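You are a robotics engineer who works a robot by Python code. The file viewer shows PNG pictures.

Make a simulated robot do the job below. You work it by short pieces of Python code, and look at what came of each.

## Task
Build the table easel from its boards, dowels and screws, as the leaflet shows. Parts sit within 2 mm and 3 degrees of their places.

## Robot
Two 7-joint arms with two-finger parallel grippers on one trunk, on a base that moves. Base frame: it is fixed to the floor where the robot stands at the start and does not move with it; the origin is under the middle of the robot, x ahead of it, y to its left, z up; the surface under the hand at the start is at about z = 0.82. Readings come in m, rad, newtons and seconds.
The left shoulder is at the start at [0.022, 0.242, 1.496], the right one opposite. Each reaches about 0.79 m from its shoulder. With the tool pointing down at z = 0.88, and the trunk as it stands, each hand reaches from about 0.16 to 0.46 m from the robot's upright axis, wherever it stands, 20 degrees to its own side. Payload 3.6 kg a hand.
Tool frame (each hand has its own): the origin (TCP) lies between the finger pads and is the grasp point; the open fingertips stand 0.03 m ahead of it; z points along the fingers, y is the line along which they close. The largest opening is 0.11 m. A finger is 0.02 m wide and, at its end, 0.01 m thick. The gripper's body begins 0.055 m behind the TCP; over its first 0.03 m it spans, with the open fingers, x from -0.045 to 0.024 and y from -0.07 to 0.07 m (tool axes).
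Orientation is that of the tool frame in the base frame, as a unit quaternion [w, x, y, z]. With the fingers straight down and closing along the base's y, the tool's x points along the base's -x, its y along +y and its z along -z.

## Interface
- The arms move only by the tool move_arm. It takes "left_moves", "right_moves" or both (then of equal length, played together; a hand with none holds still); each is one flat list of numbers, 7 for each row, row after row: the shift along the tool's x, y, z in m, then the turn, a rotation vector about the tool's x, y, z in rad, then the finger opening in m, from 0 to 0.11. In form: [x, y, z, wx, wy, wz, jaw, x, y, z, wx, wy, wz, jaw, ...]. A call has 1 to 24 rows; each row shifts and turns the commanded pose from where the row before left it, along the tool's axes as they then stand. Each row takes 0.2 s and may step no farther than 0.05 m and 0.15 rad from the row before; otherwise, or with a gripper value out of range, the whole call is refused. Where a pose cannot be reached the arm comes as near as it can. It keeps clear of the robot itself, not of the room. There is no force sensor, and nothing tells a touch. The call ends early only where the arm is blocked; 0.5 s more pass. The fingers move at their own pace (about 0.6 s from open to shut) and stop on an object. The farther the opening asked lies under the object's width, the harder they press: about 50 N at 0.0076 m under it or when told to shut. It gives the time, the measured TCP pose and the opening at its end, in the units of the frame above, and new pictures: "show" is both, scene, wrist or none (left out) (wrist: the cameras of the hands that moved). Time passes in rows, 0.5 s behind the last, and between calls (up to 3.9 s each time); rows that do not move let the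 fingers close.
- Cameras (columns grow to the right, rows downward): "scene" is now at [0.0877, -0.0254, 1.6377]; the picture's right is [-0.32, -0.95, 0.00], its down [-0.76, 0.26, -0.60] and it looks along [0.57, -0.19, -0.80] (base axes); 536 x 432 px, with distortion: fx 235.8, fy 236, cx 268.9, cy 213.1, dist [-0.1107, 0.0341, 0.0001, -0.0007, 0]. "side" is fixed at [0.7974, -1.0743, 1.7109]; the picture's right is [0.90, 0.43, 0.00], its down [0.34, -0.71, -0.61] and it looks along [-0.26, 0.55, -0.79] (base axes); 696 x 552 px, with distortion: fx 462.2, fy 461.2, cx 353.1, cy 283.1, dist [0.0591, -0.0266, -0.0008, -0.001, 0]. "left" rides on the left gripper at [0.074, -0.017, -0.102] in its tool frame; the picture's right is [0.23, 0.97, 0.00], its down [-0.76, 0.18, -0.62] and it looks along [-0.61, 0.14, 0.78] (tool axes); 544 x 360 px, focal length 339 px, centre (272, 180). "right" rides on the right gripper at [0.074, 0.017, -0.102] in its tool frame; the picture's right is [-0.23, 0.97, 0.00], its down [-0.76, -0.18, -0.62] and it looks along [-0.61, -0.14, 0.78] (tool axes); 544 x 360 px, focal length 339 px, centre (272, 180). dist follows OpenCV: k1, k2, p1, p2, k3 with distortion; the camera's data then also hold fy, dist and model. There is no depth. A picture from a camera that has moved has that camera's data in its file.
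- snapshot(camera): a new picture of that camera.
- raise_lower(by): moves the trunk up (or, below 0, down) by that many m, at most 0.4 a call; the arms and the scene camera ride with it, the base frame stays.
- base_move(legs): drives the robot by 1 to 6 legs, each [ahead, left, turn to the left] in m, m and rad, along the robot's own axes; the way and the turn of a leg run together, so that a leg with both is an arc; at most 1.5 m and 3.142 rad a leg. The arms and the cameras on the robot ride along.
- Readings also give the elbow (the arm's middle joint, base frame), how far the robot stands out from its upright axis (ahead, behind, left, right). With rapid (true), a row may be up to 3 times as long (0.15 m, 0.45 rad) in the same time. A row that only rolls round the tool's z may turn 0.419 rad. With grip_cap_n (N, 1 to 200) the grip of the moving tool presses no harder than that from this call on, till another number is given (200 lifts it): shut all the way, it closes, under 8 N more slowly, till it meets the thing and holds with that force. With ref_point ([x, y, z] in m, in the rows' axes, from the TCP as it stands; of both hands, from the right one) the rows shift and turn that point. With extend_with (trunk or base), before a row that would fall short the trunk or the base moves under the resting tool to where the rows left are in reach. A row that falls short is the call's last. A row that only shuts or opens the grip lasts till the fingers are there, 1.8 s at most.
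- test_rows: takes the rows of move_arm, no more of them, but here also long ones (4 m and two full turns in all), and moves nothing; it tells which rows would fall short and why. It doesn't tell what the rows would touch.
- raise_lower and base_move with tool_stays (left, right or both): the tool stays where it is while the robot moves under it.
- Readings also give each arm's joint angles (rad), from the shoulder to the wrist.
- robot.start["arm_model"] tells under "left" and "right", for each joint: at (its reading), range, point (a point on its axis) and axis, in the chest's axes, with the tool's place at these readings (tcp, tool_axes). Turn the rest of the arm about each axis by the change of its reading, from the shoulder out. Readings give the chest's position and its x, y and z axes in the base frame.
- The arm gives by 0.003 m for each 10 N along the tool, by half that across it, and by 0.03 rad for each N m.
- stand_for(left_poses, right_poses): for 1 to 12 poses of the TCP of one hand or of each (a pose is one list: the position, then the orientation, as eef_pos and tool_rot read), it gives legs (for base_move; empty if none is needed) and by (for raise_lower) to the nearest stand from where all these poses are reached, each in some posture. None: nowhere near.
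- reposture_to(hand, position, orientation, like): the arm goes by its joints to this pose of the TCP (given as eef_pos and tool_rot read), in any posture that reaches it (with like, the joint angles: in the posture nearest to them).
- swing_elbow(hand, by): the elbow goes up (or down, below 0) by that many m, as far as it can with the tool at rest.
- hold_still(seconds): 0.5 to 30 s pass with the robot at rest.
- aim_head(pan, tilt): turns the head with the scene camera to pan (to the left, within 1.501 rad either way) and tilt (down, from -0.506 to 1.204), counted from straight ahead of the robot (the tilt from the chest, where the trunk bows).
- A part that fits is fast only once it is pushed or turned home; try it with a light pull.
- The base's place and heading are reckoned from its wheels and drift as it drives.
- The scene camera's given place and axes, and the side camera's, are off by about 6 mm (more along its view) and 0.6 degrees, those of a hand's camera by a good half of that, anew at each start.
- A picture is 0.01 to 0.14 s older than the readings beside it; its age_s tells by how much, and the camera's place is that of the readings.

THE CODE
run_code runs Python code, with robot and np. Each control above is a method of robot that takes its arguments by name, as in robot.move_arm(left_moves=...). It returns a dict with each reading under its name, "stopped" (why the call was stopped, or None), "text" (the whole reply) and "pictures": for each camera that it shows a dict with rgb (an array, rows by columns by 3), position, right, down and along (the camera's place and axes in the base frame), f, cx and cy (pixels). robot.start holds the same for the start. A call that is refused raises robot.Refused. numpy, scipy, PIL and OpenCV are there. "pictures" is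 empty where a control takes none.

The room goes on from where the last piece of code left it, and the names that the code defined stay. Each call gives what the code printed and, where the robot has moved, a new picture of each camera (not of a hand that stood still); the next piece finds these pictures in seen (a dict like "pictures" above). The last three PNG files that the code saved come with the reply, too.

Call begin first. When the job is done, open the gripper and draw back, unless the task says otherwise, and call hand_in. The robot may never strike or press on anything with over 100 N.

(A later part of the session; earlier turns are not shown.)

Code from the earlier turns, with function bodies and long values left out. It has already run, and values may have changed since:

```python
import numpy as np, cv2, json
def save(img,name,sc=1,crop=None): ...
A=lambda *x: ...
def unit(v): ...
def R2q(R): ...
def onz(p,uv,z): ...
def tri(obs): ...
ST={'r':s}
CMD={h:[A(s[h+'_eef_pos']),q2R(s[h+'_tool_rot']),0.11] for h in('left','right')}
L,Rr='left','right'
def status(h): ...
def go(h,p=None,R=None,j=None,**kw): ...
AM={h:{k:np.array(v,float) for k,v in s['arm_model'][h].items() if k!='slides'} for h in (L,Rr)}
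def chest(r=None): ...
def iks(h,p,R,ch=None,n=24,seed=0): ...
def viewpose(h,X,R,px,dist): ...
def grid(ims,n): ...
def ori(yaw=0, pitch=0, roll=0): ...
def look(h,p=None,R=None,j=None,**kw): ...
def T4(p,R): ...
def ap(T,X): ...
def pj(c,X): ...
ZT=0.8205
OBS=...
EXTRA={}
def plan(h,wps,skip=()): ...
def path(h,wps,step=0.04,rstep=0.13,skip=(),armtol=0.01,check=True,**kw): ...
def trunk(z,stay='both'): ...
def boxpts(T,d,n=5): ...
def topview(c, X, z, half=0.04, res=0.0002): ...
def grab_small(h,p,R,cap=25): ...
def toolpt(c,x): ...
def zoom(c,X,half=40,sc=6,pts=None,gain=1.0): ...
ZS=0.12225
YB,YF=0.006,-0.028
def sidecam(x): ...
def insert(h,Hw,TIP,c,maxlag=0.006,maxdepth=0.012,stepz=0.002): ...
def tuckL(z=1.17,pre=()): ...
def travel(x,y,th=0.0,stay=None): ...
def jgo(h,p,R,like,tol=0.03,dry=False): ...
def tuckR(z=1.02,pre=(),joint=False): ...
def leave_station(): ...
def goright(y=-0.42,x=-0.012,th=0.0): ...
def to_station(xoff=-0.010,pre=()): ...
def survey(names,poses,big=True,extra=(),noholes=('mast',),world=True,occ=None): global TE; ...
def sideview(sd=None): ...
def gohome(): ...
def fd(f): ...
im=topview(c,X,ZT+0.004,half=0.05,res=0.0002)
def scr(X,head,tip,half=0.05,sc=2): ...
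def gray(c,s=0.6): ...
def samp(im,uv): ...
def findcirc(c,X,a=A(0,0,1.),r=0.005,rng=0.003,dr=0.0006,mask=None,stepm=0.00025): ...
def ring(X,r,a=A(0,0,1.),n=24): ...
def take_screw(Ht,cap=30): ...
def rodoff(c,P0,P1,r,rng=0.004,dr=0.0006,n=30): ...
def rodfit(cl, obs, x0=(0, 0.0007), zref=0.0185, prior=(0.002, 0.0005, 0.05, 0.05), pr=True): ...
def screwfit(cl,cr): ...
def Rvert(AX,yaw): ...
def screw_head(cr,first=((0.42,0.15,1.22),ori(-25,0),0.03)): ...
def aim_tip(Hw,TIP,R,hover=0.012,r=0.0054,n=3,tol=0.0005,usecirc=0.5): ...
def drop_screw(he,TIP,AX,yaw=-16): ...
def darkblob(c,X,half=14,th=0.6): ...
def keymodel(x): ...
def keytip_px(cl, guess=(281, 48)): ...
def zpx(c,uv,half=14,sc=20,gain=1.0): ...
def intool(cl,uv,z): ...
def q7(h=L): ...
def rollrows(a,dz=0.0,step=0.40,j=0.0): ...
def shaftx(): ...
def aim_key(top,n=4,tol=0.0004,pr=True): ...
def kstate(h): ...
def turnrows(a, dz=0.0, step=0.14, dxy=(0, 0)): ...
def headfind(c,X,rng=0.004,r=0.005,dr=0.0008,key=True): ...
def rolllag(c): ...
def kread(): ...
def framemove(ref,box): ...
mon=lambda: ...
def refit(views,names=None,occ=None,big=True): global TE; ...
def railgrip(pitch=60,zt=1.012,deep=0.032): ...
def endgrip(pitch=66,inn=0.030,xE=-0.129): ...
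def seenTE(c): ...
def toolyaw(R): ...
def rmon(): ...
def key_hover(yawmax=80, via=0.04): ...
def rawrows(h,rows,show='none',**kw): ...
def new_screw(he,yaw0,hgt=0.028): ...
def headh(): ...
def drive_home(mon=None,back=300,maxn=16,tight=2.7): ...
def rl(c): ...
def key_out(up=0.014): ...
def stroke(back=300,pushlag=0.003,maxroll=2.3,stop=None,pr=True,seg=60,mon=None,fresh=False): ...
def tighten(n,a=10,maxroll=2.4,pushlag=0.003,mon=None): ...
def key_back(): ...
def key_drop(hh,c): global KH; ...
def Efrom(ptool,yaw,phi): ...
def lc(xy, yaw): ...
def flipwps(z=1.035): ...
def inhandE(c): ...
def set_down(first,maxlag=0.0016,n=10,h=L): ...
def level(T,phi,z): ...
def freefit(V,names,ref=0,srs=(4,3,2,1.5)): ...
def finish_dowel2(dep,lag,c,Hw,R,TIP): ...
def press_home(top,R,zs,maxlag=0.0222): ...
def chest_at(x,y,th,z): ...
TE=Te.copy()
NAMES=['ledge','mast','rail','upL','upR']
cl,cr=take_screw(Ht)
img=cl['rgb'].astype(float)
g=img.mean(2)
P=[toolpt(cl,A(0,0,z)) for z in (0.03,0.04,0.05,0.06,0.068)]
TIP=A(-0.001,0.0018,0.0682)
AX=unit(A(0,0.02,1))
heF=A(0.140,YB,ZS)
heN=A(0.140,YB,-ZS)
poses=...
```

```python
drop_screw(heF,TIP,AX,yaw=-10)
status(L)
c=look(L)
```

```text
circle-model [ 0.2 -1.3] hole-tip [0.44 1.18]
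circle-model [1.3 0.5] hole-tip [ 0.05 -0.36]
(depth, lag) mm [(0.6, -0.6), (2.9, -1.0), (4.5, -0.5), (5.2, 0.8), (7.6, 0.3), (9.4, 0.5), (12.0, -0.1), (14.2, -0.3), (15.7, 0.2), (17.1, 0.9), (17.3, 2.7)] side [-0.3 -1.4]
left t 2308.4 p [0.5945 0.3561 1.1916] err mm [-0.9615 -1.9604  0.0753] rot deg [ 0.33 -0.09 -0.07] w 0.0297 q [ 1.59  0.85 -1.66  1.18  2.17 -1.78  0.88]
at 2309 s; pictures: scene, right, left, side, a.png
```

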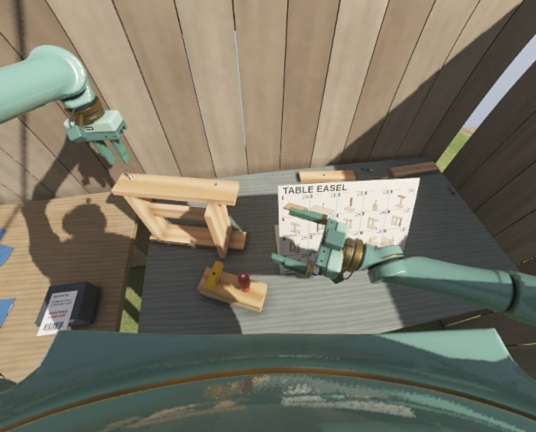

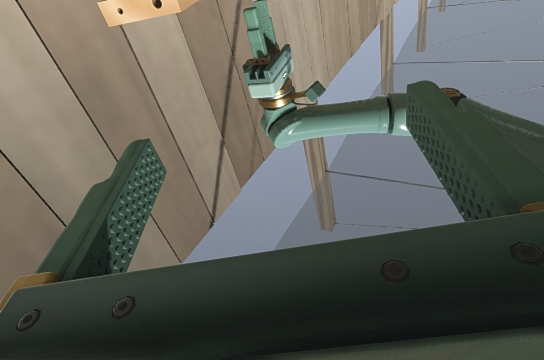

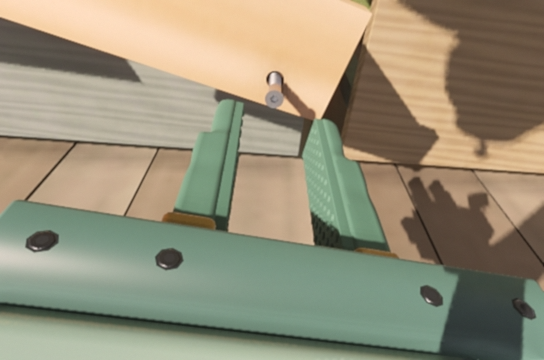

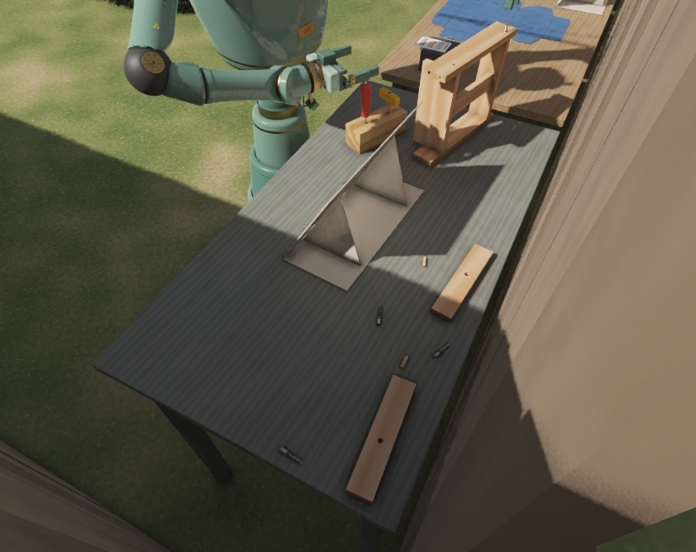

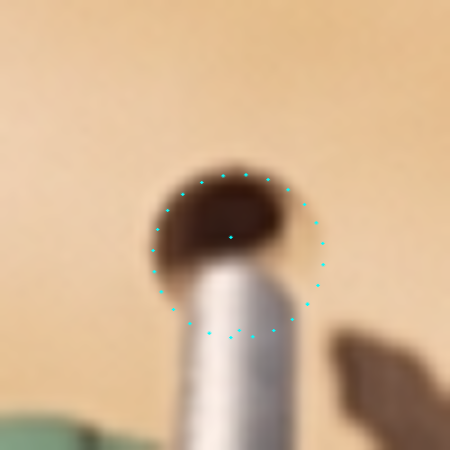

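```python
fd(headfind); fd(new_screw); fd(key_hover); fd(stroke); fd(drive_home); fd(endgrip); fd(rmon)
Hw=ap(TE,heF)
def headpos(he,hg=0.028,yaws=(-25,5)):
    Hw=ap(TE,he); X=Hw+A(0,0,hg)
    cs=[];hs=[]
    for yw,px in zip(yaws,((170,70),(385,80))):
        R=ori(yw,0)
        c=look(L,viewpose(L,X,R,px,0.19),R)
        h=findcirc(c,X,r=0.005,rng=0.006)
        cs.append(c);hs.append(h)
    return cs,hs
go(L,CMD[L][0]+A(0,0,0.03),j=0.09,quiet=True)
cs,hs=headpos(heF)
print(hs)
```

```text
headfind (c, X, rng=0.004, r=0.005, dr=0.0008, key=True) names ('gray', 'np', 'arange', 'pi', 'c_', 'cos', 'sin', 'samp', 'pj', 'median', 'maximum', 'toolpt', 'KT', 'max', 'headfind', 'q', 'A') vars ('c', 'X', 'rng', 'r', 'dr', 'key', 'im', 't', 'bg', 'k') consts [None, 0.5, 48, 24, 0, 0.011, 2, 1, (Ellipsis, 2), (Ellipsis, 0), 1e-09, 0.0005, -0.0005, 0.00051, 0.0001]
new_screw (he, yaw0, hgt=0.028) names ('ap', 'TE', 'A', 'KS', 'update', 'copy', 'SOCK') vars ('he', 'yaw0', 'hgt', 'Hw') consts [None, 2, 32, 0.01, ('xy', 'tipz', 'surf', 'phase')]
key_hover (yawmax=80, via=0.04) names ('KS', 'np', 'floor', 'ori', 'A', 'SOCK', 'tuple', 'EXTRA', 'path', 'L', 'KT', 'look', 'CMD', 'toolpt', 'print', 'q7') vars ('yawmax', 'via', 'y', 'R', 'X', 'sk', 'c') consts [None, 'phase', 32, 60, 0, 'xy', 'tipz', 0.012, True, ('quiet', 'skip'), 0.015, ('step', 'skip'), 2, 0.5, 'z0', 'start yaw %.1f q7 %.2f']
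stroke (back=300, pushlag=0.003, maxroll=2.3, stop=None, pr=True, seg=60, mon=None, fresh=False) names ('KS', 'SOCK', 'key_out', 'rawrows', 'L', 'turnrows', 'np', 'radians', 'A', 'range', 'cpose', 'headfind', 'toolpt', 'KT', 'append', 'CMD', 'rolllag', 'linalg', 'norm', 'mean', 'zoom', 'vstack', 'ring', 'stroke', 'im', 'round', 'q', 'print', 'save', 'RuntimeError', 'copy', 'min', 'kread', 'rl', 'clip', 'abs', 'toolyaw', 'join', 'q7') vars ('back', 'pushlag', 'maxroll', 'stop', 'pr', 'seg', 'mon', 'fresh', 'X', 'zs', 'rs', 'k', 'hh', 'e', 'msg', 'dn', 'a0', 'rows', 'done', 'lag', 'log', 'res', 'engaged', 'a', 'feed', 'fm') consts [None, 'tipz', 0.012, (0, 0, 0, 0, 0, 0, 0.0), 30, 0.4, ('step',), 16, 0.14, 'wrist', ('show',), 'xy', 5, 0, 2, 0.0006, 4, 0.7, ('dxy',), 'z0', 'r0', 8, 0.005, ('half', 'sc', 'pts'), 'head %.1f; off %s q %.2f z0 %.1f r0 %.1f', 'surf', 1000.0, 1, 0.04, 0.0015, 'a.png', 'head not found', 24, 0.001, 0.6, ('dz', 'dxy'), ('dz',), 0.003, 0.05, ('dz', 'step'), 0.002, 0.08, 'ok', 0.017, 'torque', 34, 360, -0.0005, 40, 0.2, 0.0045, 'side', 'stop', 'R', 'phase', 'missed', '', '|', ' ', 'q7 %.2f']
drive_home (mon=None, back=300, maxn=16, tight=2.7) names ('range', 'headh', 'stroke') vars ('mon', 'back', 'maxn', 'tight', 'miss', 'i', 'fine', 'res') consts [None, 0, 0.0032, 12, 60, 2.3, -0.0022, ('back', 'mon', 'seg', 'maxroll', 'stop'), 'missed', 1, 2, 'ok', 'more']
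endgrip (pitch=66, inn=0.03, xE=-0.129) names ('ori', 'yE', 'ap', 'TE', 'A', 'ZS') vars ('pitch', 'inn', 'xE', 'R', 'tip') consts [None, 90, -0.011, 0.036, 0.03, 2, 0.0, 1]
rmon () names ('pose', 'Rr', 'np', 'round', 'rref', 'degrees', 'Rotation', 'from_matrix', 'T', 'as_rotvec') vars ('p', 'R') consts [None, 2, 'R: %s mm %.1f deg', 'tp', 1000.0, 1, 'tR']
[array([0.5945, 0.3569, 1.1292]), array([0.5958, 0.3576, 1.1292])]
at 2313 s; pictures: scene, right, left, side
```

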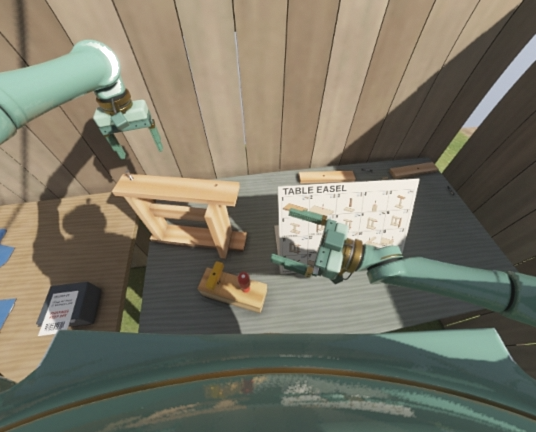

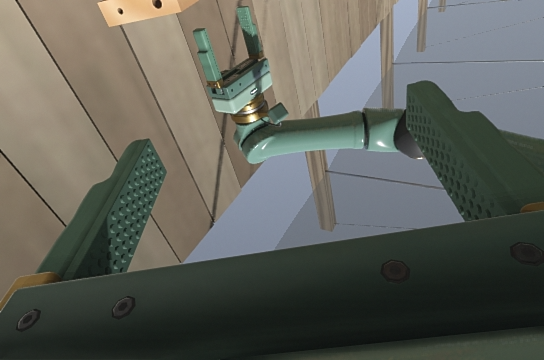

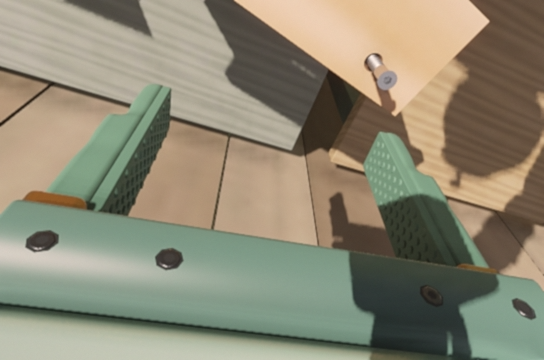

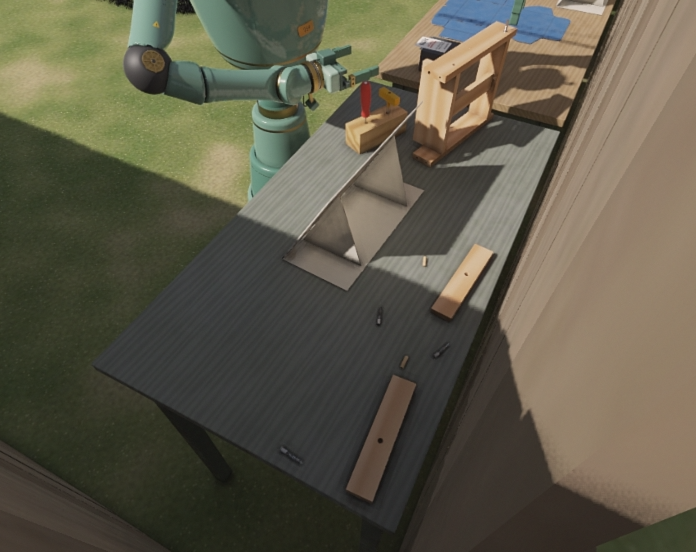

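```python
def headtri(cs,hs,he):
    r=tri([(c,pj(c,h)[0]) for c,h in zip(cs,hs)])
    P=r[0] if isinstance(r,tuple) else r
    print('head - hole mm',np.round((P-ap(TE,he))*1e3,1), r[1:] if isinstance(r,tuple) else '')
    save(grid([zoom(c,h,half=30,sc=6,pts=ring(h,A(0,0,1),0.005) if False else None) for c,h in zip(cs,hs)],2),'a.png')
    return P
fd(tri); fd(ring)
P=headtri(cs,hs,heF)
```

```text
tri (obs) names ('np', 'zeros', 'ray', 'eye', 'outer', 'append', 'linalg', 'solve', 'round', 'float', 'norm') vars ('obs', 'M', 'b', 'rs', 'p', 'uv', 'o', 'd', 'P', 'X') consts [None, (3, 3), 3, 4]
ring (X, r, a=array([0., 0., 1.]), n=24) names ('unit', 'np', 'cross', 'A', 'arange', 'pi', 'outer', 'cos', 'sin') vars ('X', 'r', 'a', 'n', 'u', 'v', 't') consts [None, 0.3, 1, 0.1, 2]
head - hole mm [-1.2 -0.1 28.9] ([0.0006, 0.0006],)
at 2313 s; pictures: a.png
```

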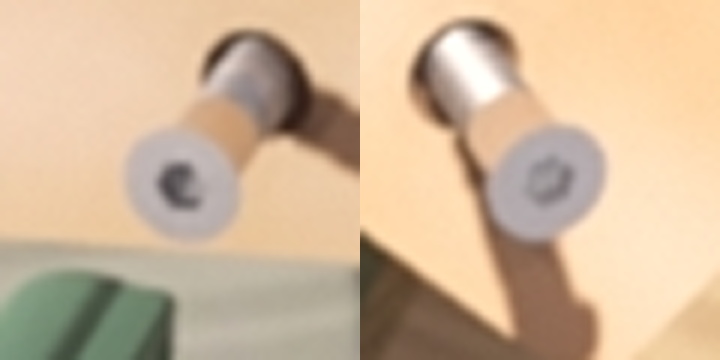

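```python
for k,(T,d) in OBS.items(): print(k,np.round(T[:3,3],3),np.round(d,3),round(np.degrees(np.arctan2(T[1,0],T[0,0])),1))
EXTRA['scrF']=(T4(np.eye(3),ap(TE,heF)+A(0,0,0.015)) if False else None)
EXTRA.pop('scrF')
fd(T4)
tuckL(z=1.22,pre=[(A(0.5,0.3,1.24),ori(0,0))])
leave_station()
goright()
print(ST['r']['robot x, y, heading'])
```

```text
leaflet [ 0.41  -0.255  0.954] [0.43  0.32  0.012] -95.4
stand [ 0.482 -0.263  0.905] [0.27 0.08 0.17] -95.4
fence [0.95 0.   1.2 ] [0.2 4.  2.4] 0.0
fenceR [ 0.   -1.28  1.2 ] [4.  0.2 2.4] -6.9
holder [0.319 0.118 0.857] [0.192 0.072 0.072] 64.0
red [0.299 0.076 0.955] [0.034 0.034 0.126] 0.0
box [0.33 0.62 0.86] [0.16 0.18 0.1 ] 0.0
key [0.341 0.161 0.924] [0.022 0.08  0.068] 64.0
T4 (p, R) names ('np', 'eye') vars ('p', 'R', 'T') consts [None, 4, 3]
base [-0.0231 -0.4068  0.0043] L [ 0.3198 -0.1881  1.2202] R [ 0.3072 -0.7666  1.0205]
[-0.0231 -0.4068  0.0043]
at 2325 s; pictures: scene, right, left, side
```

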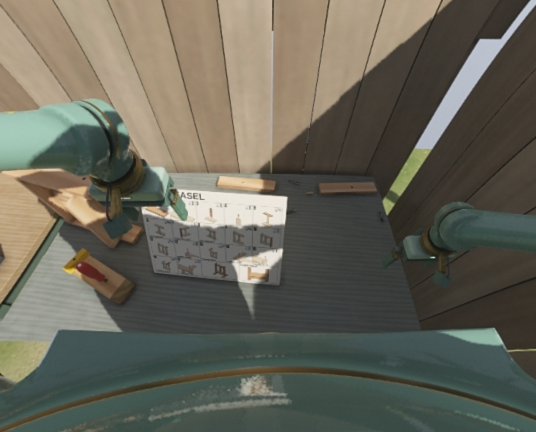

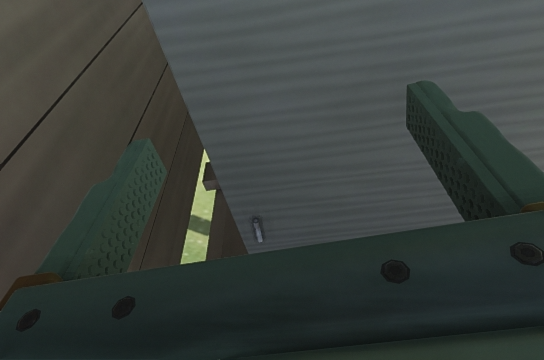

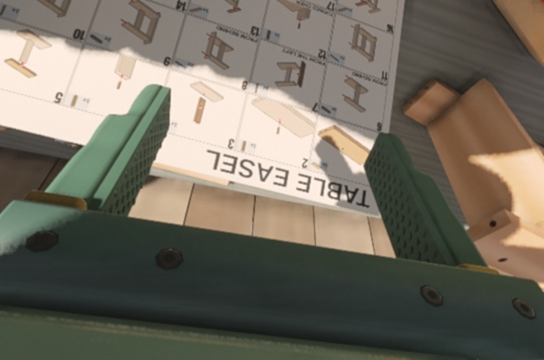

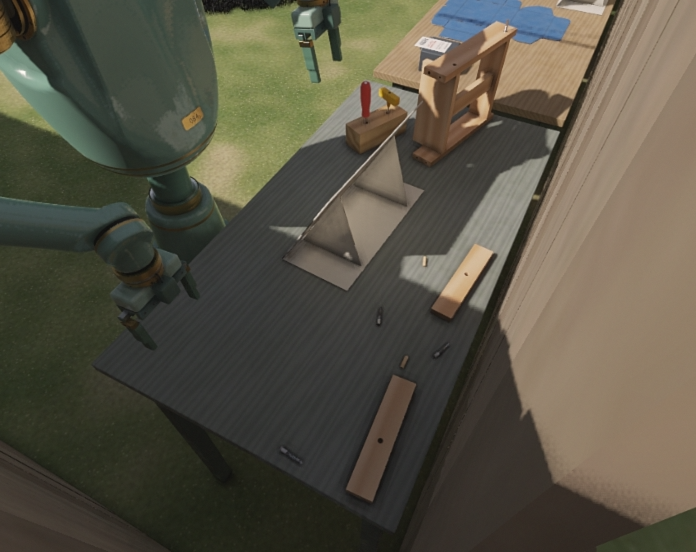

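```python
from PIL import Image
sd=seen['side']['rgb']
crop=sd[230:480,260:510]
Image.fromarray(crop).resize((1000,1000),Image.BICUBIC).point(lambda v:min(255,int(v*1.5))).save('a.png')
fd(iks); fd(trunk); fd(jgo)
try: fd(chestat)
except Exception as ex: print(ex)
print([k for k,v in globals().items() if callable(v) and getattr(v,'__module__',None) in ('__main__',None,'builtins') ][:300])
```

```text
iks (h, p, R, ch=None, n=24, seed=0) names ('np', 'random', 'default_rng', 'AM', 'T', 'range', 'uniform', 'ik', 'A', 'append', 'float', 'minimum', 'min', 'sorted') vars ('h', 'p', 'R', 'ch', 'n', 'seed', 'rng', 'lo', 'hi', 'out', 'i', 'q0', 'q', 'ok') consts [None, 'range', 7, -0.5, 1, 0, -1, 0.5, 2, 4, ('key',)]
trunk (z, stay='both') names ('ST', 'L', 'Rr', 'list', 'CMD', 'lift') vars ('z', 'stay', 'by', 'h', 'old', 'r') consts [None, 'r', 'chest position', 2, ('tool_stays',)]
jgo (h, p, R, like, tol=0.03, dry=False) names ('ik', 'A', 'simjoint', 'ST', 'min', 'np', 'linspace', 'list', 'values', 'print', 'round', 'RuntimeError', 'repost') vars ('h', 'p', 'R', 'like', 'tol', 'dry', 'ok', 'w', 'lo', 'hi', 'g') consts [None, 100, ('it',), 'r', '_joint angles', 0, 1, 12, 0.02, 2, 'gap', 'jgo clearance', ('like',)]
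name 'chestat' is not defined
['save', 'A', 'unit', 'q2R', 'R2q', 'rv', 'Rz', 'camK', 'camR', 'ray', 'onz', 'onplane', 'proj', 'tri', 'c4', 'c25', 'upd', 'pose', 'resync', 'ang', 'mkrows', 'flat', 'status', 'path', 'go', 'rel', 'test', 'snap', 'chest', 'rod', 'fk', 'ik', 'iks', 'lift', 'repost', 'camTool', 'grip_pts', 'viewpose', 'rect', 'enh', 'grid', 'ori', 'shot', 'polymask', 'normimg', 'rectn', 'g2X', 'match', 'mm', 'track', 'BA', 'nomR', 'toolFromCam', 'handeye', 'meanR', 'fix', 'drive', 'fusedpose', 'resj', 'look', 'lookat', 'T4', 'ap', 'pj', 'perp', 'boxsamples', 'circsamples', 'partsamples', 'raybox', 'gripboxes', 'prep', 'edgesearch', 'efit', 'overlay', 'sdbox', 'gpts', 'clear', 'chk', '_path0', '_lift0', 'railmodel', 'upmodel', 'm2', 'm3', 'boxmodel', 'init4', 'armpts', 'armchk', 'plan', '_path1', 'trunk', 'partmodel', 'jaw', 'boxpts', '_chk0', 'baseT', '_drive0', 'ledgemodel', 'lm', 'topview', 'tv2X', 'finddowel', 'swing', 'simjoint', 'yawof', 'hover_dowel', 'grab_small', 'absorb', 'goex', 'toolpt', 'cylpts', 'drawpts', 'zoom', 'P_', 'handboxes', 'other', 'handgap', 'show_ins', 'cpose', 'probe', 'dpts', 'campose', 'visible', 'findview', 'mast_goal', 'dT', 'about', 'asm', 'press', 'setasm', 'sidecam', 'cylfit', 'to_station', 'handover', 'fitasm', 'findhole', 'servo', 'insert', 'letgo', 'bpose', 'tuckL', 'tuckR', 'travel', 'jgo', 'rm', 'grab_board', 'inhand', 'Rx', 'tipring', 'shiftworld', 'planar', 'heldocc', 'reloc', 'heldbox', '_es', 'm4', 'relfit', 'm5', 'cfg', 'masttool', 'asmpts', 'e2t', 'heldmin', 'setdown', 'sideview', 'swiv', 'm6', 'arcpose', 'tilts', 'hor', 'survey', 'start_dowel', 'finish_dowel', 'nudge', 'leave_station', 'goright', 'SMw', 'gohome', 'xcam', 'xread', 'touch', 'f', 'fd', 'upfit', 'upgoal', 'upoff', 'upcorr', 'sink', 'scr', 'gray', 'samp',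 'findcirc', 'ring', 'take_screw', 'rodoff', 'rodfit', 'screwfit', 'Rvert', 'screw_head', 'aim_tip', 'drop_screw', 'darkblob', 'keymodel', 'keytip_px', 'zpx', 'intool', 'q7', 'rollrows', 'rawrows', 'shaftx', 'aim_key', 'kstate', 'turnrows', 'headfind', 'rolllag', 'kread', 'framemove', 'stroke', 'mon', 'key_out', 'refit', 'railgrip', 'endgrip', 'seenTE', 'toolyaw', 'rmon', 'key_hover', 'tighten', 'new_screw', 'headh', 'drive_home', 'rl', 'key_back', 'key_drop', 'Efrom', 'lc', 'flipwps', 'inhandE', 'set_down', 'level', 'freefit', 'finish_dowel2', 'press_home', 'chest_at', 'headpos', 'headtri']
at 2325 s; pictures: a.png
```

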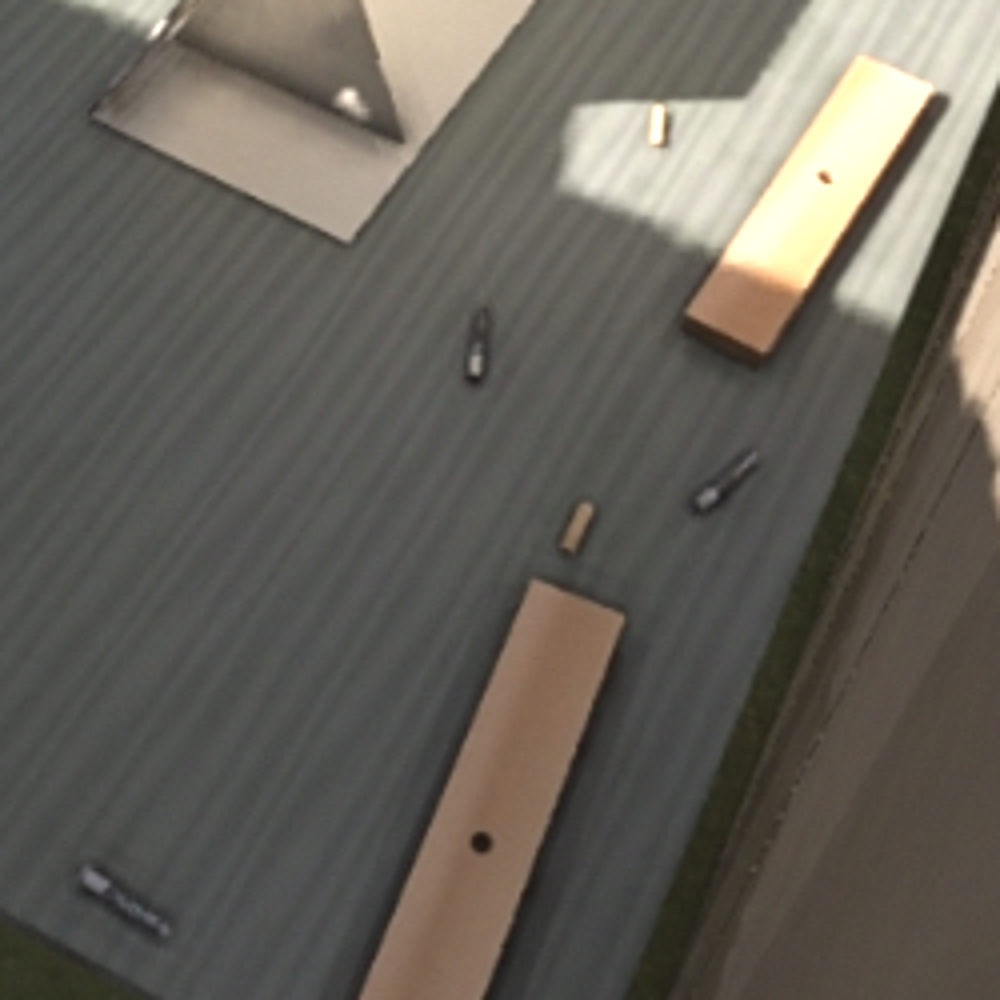

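```python
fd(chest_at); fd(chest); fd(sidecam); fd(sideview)
cs_=seen['side']
def sp(u,v,z=ZT+0.004): return onz(cs_,(260+u/4-0.375,230+v/4-0.375),z)
for n,(h,t) in dict(s4=((474,378),(483,310)),s5=((697,508),(757,455)),s6=((85,878),(168,932)),d7=((571,550),(585,505)),d8=((657,143),(657,106))).items():
    H=sp(*h);T_=sp(*t); d=T_-H
    print(n,np.round(H,3),np.round(T_,3),round(np.degrees(np.arctan2(d[1],d[0])),1))
print(ST['r']['chest position'],ST['r']['chest axes'])
```

```text
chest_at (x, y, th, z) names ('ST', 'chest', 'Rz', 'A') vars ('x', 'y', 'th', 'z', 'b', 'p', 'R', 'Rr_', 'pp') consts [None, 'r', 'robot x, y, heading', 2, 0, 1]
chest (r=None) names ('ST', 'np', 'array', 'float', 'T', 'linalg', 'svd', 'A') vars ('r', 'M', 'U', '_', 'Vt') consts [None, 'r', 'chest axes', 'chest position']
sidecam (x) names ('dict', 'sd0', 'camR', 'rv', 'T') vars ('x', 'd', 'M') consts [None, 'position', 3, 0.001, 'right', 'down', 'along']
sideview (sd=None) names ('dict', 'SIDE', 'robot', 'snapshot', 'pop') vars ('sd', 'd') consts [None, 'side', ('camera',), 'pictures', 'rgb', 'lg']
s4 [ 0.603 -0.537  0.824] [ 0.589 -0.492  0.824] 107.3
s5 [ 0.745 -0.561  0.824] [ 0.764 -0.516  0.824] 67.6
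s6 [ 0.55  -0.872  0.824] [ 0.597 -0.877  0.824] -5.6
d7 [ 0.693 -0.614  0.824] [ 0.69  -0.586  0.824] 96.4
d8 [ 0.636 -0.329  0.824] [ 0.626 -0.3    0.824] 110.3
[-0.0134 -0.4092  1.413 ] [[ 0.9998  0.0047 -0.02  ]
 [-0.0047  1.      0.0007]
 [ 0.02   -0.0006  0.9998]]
at 2325 s; pictures: none, as the robot has not moved
```

```python
print(AM[Rr]['range'] if isinstance(AM[Rr],dict) else AM[Rr])
b=ST['r']['robot x, y, heading']
def reach(h,p,R,bases,zs,n=12):
    for (x,y,th) in bases:
        for z in zs:
            s=iks(h,A(*p),R,ch=chest_at(x,y,th,z),n=n)
            print((x,y,th),z,len(s),[(round(m,2),np.round(q,2).tolist()) for m,q in [(a[0],a[1]) if np.isscalar(a[0]) else (a[1],a[0]) for a in s[:2]]])
reach(Rr,(0.603,-0.51,0.8513),ori(-73,0),[(-0.02,-0.41,0.0),(-0.02,-0.41,0.2)],[1.35,1.3,1.25])
```

```text
[[-1.1519  2.9671]
 [-0.4014  2.5656]
 [-2.5656  2.5656]
 [ 0.0349  2.5133]
 [-2.8623  2.8623]
 [-2.8623  2.8623]
 [-3.002   3.002 ]]
(-0.02, -0.41, 0.0) 1.35 0 []
(-0.02, -0.41, 0.0) 1.3 0 []
(-0.02, -0.41, 0.0) 1.25 0 []
(-0.02, -0.41, 0.2) 1.35 0 []
(-0.02, -0.41, 0.2) 1.3 0 []
(-0.02, -0.41, 0.2) 1.25 6 [(0.38, [1.09, 0.1, -0.77, 0.42, 1.21, -1.65, 2.16]), (0.38, [1.18, 0.16, -1.3, 0.42, 1.67, -1.53, 2.18])]
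at 2325 s; pictures: none, as the robot has not moved
```

```python
def reach(h,p,R,bases,zs,n=8):
    for (x,y,th) in bases:
        out=[]
        for z in zs:
            s=iks(h,A(*p),R,ch=chest_at(x,y,th,z),n=n)
            out.append((z,None) if not s else (z,round(s[0][0] if np.isscalar(s[0][0]) else s[0][1],2),np.round(s[0][1] if np.isscalar(s[0][0]) else s[0][0],1).tolist()))
        print((x,y,th),out)
print('s4'); reach(Rr,(0.603,-0.51,0.8513),ori(-73,0),[(-0.015,-0.41,0.3),(-0.015,-0.41,0.5),(-0.015,-0.35,0.4)],[1.3,1.27,1.24])
print('s6'); reach(Rr,(0.58,-0.868,0.8513),ori(174,0),[(-0.015,-0.45,0.0),(-0.015,-0.45,0.2),(-0.015,-0.45,-0.2)],[1.27,1.24])
print('s5'); reach(Rr,(0.76,-0.535,0.8513),ori(-112,0),[(-0.015,-0.45,0.6),(-0.015,-0.45,0.9),(-0.015,-0.45,1.2)],[1.24,1.15,1.05])
r=robot.stand_for(right_poses=[list(A(0.74,-0.535,0.8513))+list(R2q(ori(-112,0)))]); print(r['text'] if isinstance(r,dict) else r)
```

```text
s4
(-0.015, -0.41, 0.3) [(1.3, 0.54, [1.1, 0.3, -1.4, 0.6, -2.3, 1.4, -1.7]), (1.27, 0.59, [0.8, 0.2, -0.3, 0.8, 1.0, -1.9, 2.2]), (1.24, 0.61, [0.8, 0.2, -0.3, 0.9, 1.0, -2.0, 2.4])]
(-0.015, -0.41, 0.5) [(1.3, 0.66, [0.6, 0.4, -0.2, 1.0, 1.0, -1.9, 2.3]), (1.27, 0.56, [1.0, 0.8, -1.3, 1.1, -2.3, 1.5, -1.5]), (1.24, 0.56, [1.0, 0.8, -1.3, 1.2, -2.3, 1.5, -1.4])]
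(-0.015, -0.35, 0.4) [(1.3, 0.77, [0.7, 0.4, -0.3, 0.9, 1.1, -1.8, 2.2]), (1.27, 0.67, [0.7, 0.5, -0.3, 1.1, 1.2, -1.9, 2.3]), (1.24, 0.59, [1.1, 0.8, -1.4, 1.1, -2.3, 1.5, -1.6])]
s6
(-0.015, -0.45, 0.0) [(1.27, None), (1.24, None)]
(-0.015, -0.45, 0.2) [(1.27, 0.48, [1.0, 0.7, -1.0, 0.5, -2.4, 1.5, -0.4]), (1.24, 0.46, [1.0, 0.8, -1.0, 0.7, -2.4, 1.6, -0.4])]
(-0.015, -0.45, -0.2) [(1.27, None), (1.24, None)]
s5
(-0.015, -0.45, 0.6) [(1.24, None), (1.15, None), (1.05, None)]
(-0.015, -0.45, 0.9) [(1.24, 0.32, [1.0, 0.9, -1.1, 0.4, -2.1, 1.5, -1.3]), (1.15, 0.56, [1.0, 1.1, -1.0, 0.8, -2.3, 1.7, -1.2]), (1.05, 0.26, [0.9, 0.9, 0.1, 0.9, 2.6, 2.6, -1.9])]
(-0.015, -0.45, 1.2) [(1.24, 0.8, [0.2, 1.5, -1.0, 0.8, -1.4, 1.1, -1.1]), (1.15, 0.84, [0.2, 1.7, -1.0, 1.1, -1.3, 1.2, -1.1]), (1.05, 0.63, [0.2, 1.9, -0.9, 1.1, -1.3, 1.4, -1.2])]
legs: [[0.0, -0.075, 0.0], [0.0, 0.0, 1.047]]
by: -0.2
at 2325 s; pictures: scene, side
```

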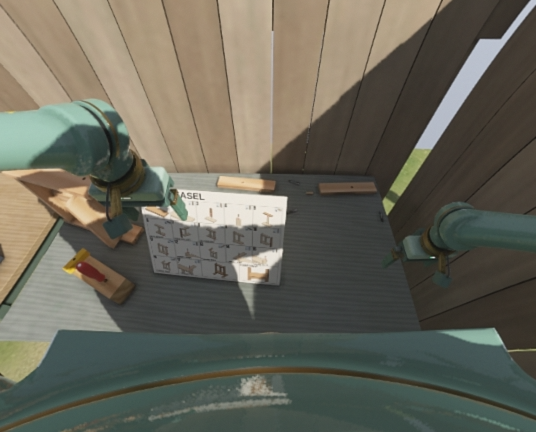

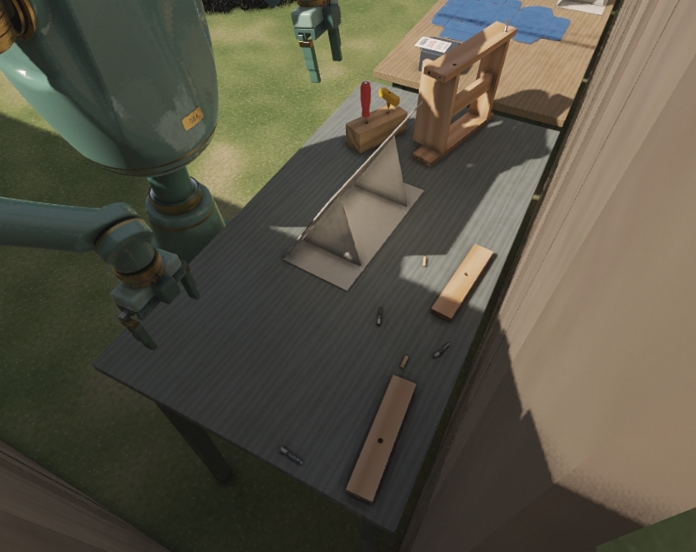

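```python
b=ST['r']['robot x, y, heading']
travel(b[0],b[1],0.45)
trunk(1.29)
status(L); status(Rr)
X=A(0.603,-0.51,ZT)
Rv=ori(-20,0)
pv=viewpose(Rr,X,Rv,(275,80),0.24)
wps=[(A(0.5,-0.60,1.0),ori(10,0)),(pv,Rv)]
plan(Rr,wps)
```

```text
base [-0.0214 -0.407   0.4493] L [ 0.1918 -0.0615  1.2196] R [ 0.4296 -0.5905  1.0224]
chest [ 0.0031 -0.3966  1.2887] [ 0.8977  0.4346 -0.0722] L [ 0.1924 -0.0622  1.2209] R [ 0.43   -0.5898  1.0217]
left t 2329.0 p [ 0.1924 -0.0622  1.2209] err mm [0. 0. 0.] rot deg [0. 0. 0.] w 0.0898 q [ 2.15  1.01 -1.66  2.33  2.47 -1.94  1.96]
right t 2329.0 p [ 0.43   -0.5898  1.0217] err mm [0. 0. 0.] rot deg [0. 0. 0.] w 0.1097 q [ 1.81  1.48 -2.04  2.3   1.76 -1.52  1.3 ]
hand {'leaflet': 0.003} arm {} q [ 1.61  0.83 -2.04  1.38  2.   -1.27  1.68] True | every row is in reach
at 2329 s; pictures: scene, right, left, side
```

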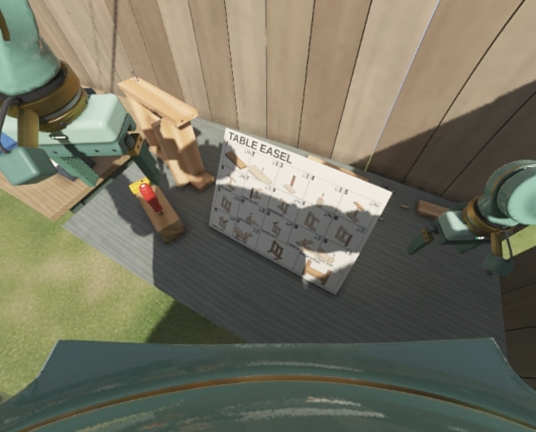

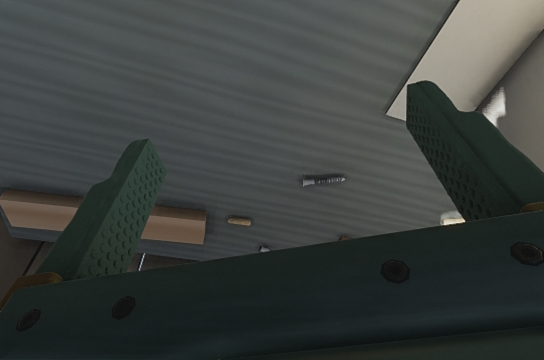

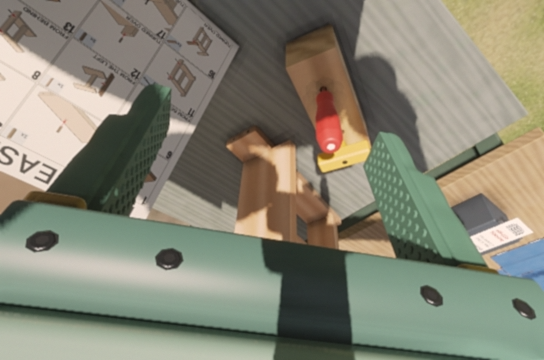

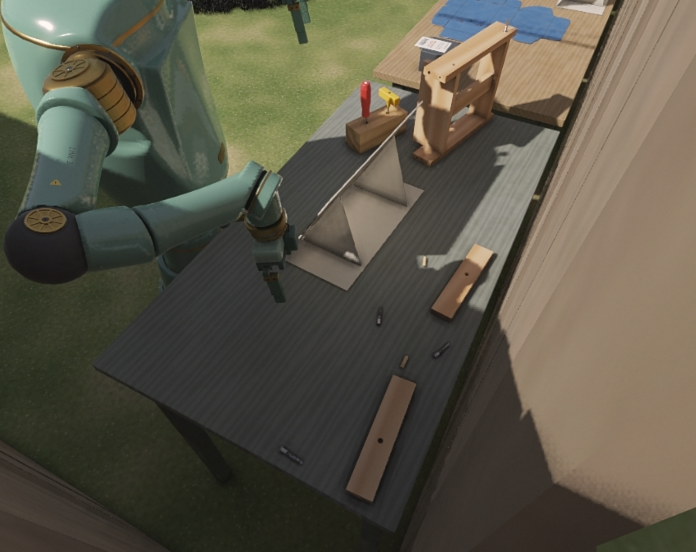

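```python
c=look(Rr)
H=onz(c,(302,182),ZT+0.0045);T_=onz(c,(346,179),ZT+0.0045)
print(H,T_, 'stand corner',onz(c,(387,114),ZT+0.003))
d=unit(T_-H); ydir=np.degrees(np.arctan2(d[1],d[0])); print(ydir)
g=H+0.0255*d; g[2]=ZT+0.0308
Rs=ori(ydir-180,0)
wps=[(A(0.52,-0.62,1.0),ori(10,0)),(A(0.60,-0.60,0.95),ori(-30,0)),(A(g[0]+0.005,g[1]-0.04,0.92),Rs),(g+A(0,0,0.045),Rs)]
plan(Rr,wps); plan(Rr,wps+[(g,Rs)],skip=('table',))
for k in ('leaflet','stand'):
    T,dd=OBS[k]; print(k,np.round(ap(T,boxpts(dd)),3)[:8] if True else '')
```

```text
[ 0.6087 -0.5089  0.825 ] [ 0.5926 -0.4596  0.825 ] stand corner [ 0.5008 -0.4525  0.8235]
108.15131173747903
hand {} arm {'leaflet': 0.057} q [ 1.55  0.69 -2.15  1.19  2.06 -1.12  2.47] True | every row is in reach
hand {} arm {'leaflet': 0.041} q [ 1.43  0.62 -2.13  1.05  2.06 -1.05  2.39] True | every row is in reach
Traceback (most recent call last):
  File "code246", line 10, in <module>
    T,dd=OBS[k]; print(k,np.round(ap(T,boxpts(dd)),3)[:8] if True else '')
                                       ~~~~~~^^^^
TypeError: boxpts() missing 1 required positional argument: 'd'
at 2329 s; pictures: scene, side
```

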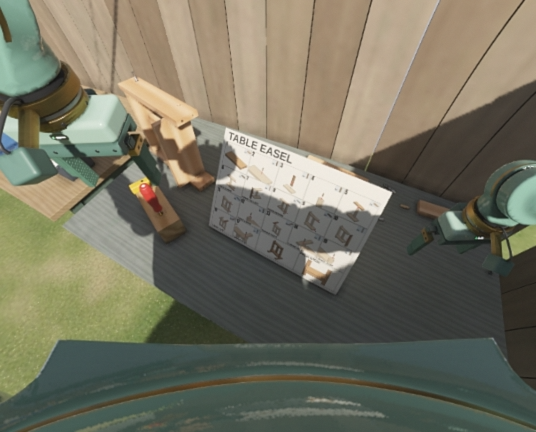

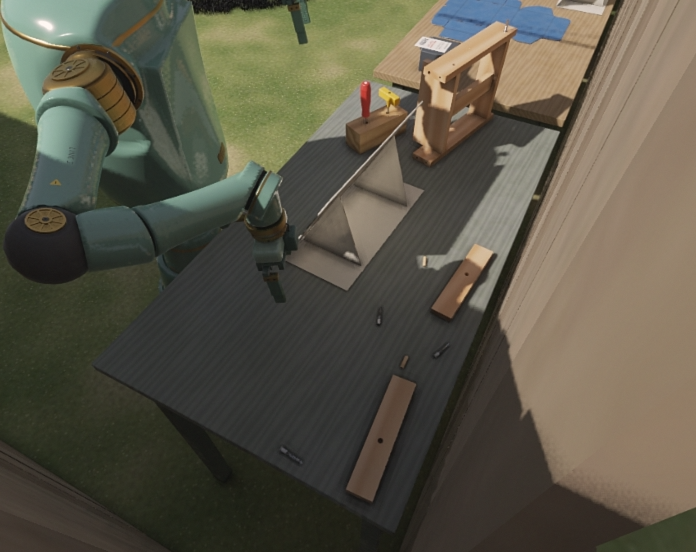

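```python
path(Rr,wps)
c=look(Rr,j=0.04)
X=H+0.025*d
save(topview(c,X,ZT+0.0045,half=0.05),'a.png',2)
```

```text
right t 2333.3 p [ 0.6009 -0.4841  0.8963] err mm [0.1405 0.5288 0.    ] rot deg [-0.18  0.14 -0.1 ] w 0.1097 q [ 1.52  0.7  -2.08  1.19  2.03 -1.16  2.49]
at 2337 s; pictures: scene, right, side, a.png
```

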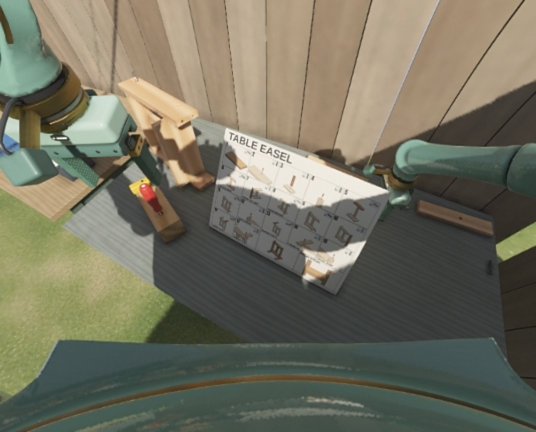

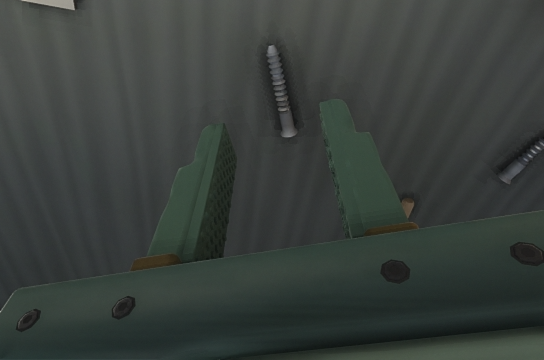

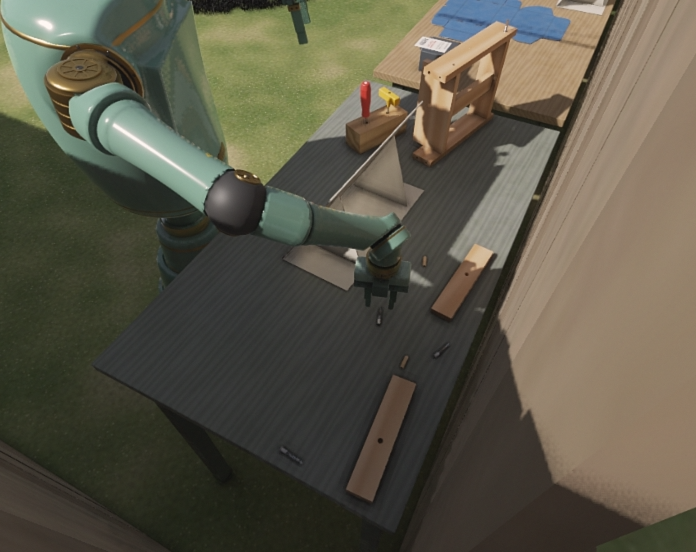

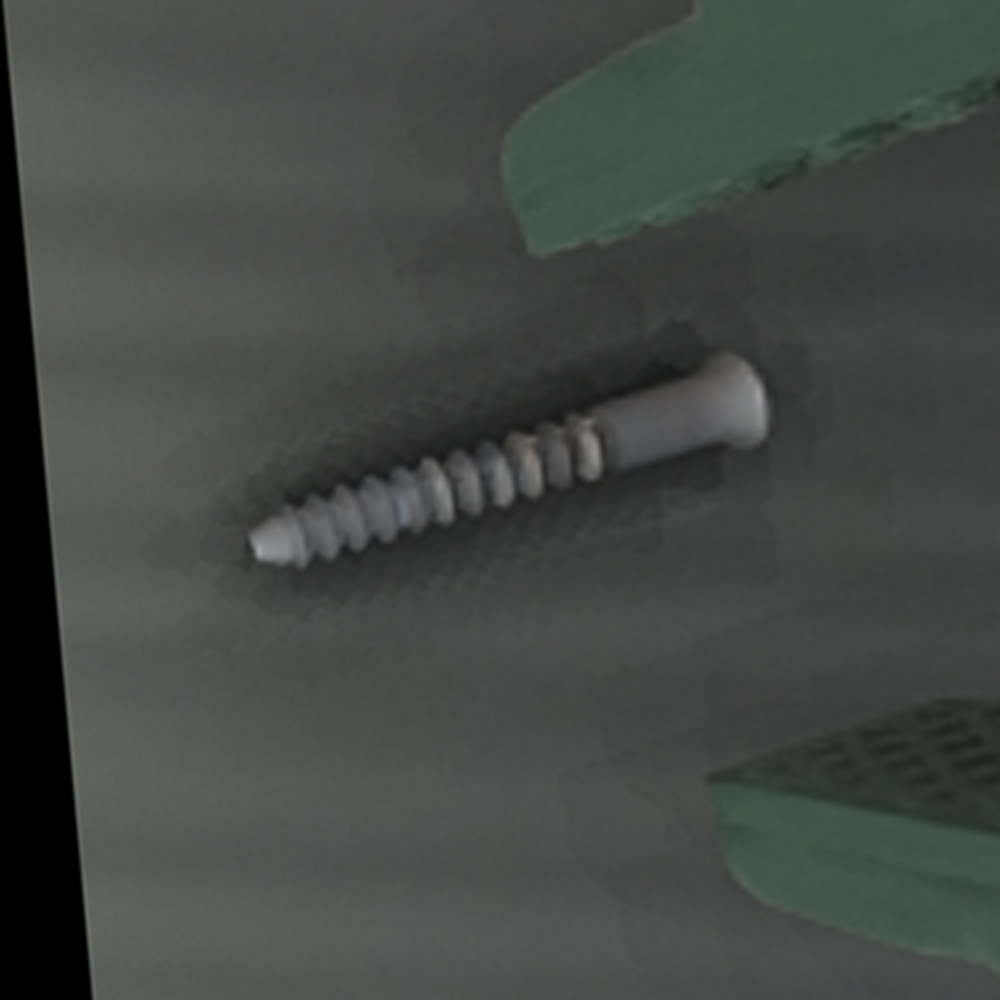

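```python
H,d,ydir=scr(X,(742,398),(252,548))
Rs=ori(ydir+180,0)
g=H+0.0255*d; g[2]=ZT+0.0308
grab_small(Rr,g,Rs)
c=look(Rr)
save(c['rgb'],'a.png')
if ST['r']['right_width']>0.004:
    tuckR(pre=[(A(g[0]+0.005,g[1]-0.04,0.92),Rs),(A(0.60,-0.60,0.95),ori(-30,0)),(A(0.52,-0.62,1.0),ori(10,0))])
    trunk(1.41)
    b=ST['r']['robot x, y, heading']
    travel(b[0],b[1],0.0)
    gohome()
    cr=to_station()
    Ht=screw_head(cr)
```

```text
head [ 0.6111 -0.5093  0.825 ] tip [ 0.5961 -0.4603  0.825 ] len 51.2 dir 107.0
right t 2338.8 p [ 0.6041 -0.4859  0.851 ] err mm [ 0.3942 -0.9813 -0.3   ] rot deg [0.06 0.25 0.04] w 0.0278 q [ 1.39  0.63 -2.04  1.02  2.03 -1.1   2.41]
width 0.0054 0.0054
chest [-0.0126 -0.4044  1.4083] [ 0.8999  0.4356 -0.0218] L [ 0.1925 -0.0611  1.2185] R [ 0.4239 -0.5916  1.0187]
base [-0.0205 -0.4079  0.0053] L [ 0.3205 -0.1885  1.2196] R [ 0.2994 -0.7661  1.0201]
base [-0.0027  0.0626 -0.1667] L [0.3695 0.2227 1.2203] R [ 0.2507 -0.3452  1.0195]
head - expected mm [-1.7  0.1  2.9] [0.0005, 0.0005]
at 2363 s; pictures: scene, right, left, side, a.png
```

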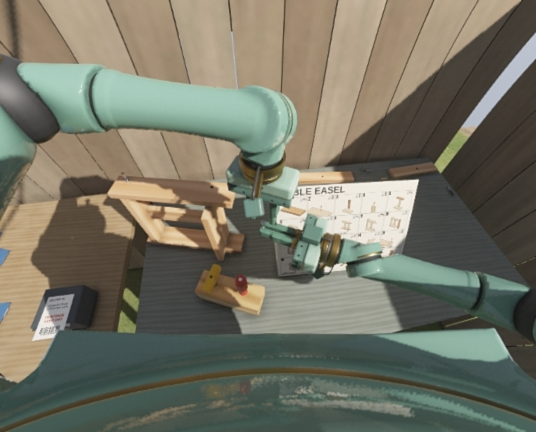

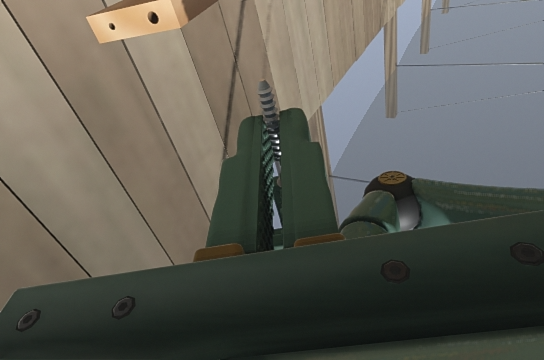

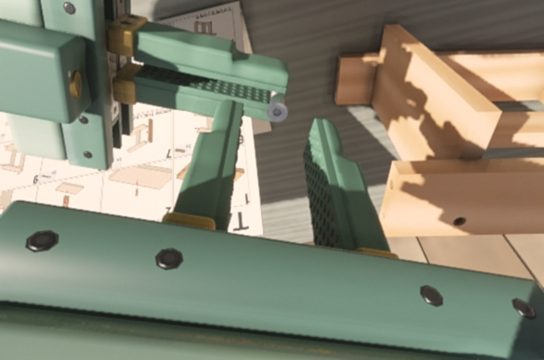

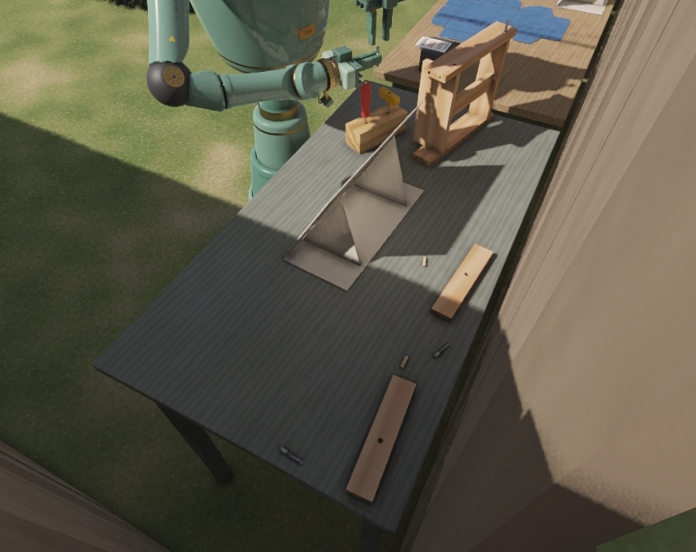

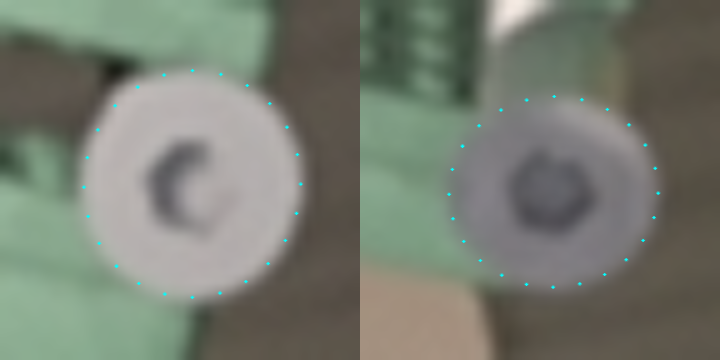

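```python
cl,cr=take_screw(Ht)
TIP,AX=screwfit(cl,cr)
g=cl['rgb'].astype(float).mean(2)
for v in (92,98,104,110):
    print(v,np.round(g[v,264:290]).astype(int))
```

```text
head in tool [ 0.4 -0.2 17.7]
left width 0.0082
  off 3.80 r 3.0 q 0.74 [-0.25 -0.97  0.  ]
  off -1.00 r 3.6 q 0.82 [-0.25 -0.97  0.  ]
  off -0.00 r 2.7 q 0.60 [-0.99 -0.1  -0.  ]
  off -0.00 r 2.7 q 0.54 [-0.99 -0.1  -0.  ]
tip [ 1.26  0.71 68.2 ] axis deg [4.4 2.6]
92 [ 69  74  78  80  82  82  81  93 142 196 214 202 178 149 128 114 106 105 101  91  86  86  85  86  86  86]
98 [ 70  74  80  85  85  83 113 173 207 222 216 191 162 134 117 108 110 114 116 110  91  80  81  80  79  79]
104 [106  73  69  73  74  98 155 196 218 220 209 181 150 127 117 112 113 113 114 105  90  83  84  84  84  83]
110 [ 99  98  97  89  78 117 175 206 222 220 202 176 145 118 100  84  83  93 100 100  86  78  78  78  80  79]
at 2370 s; pictures: scene, right, left, side, h.png
```

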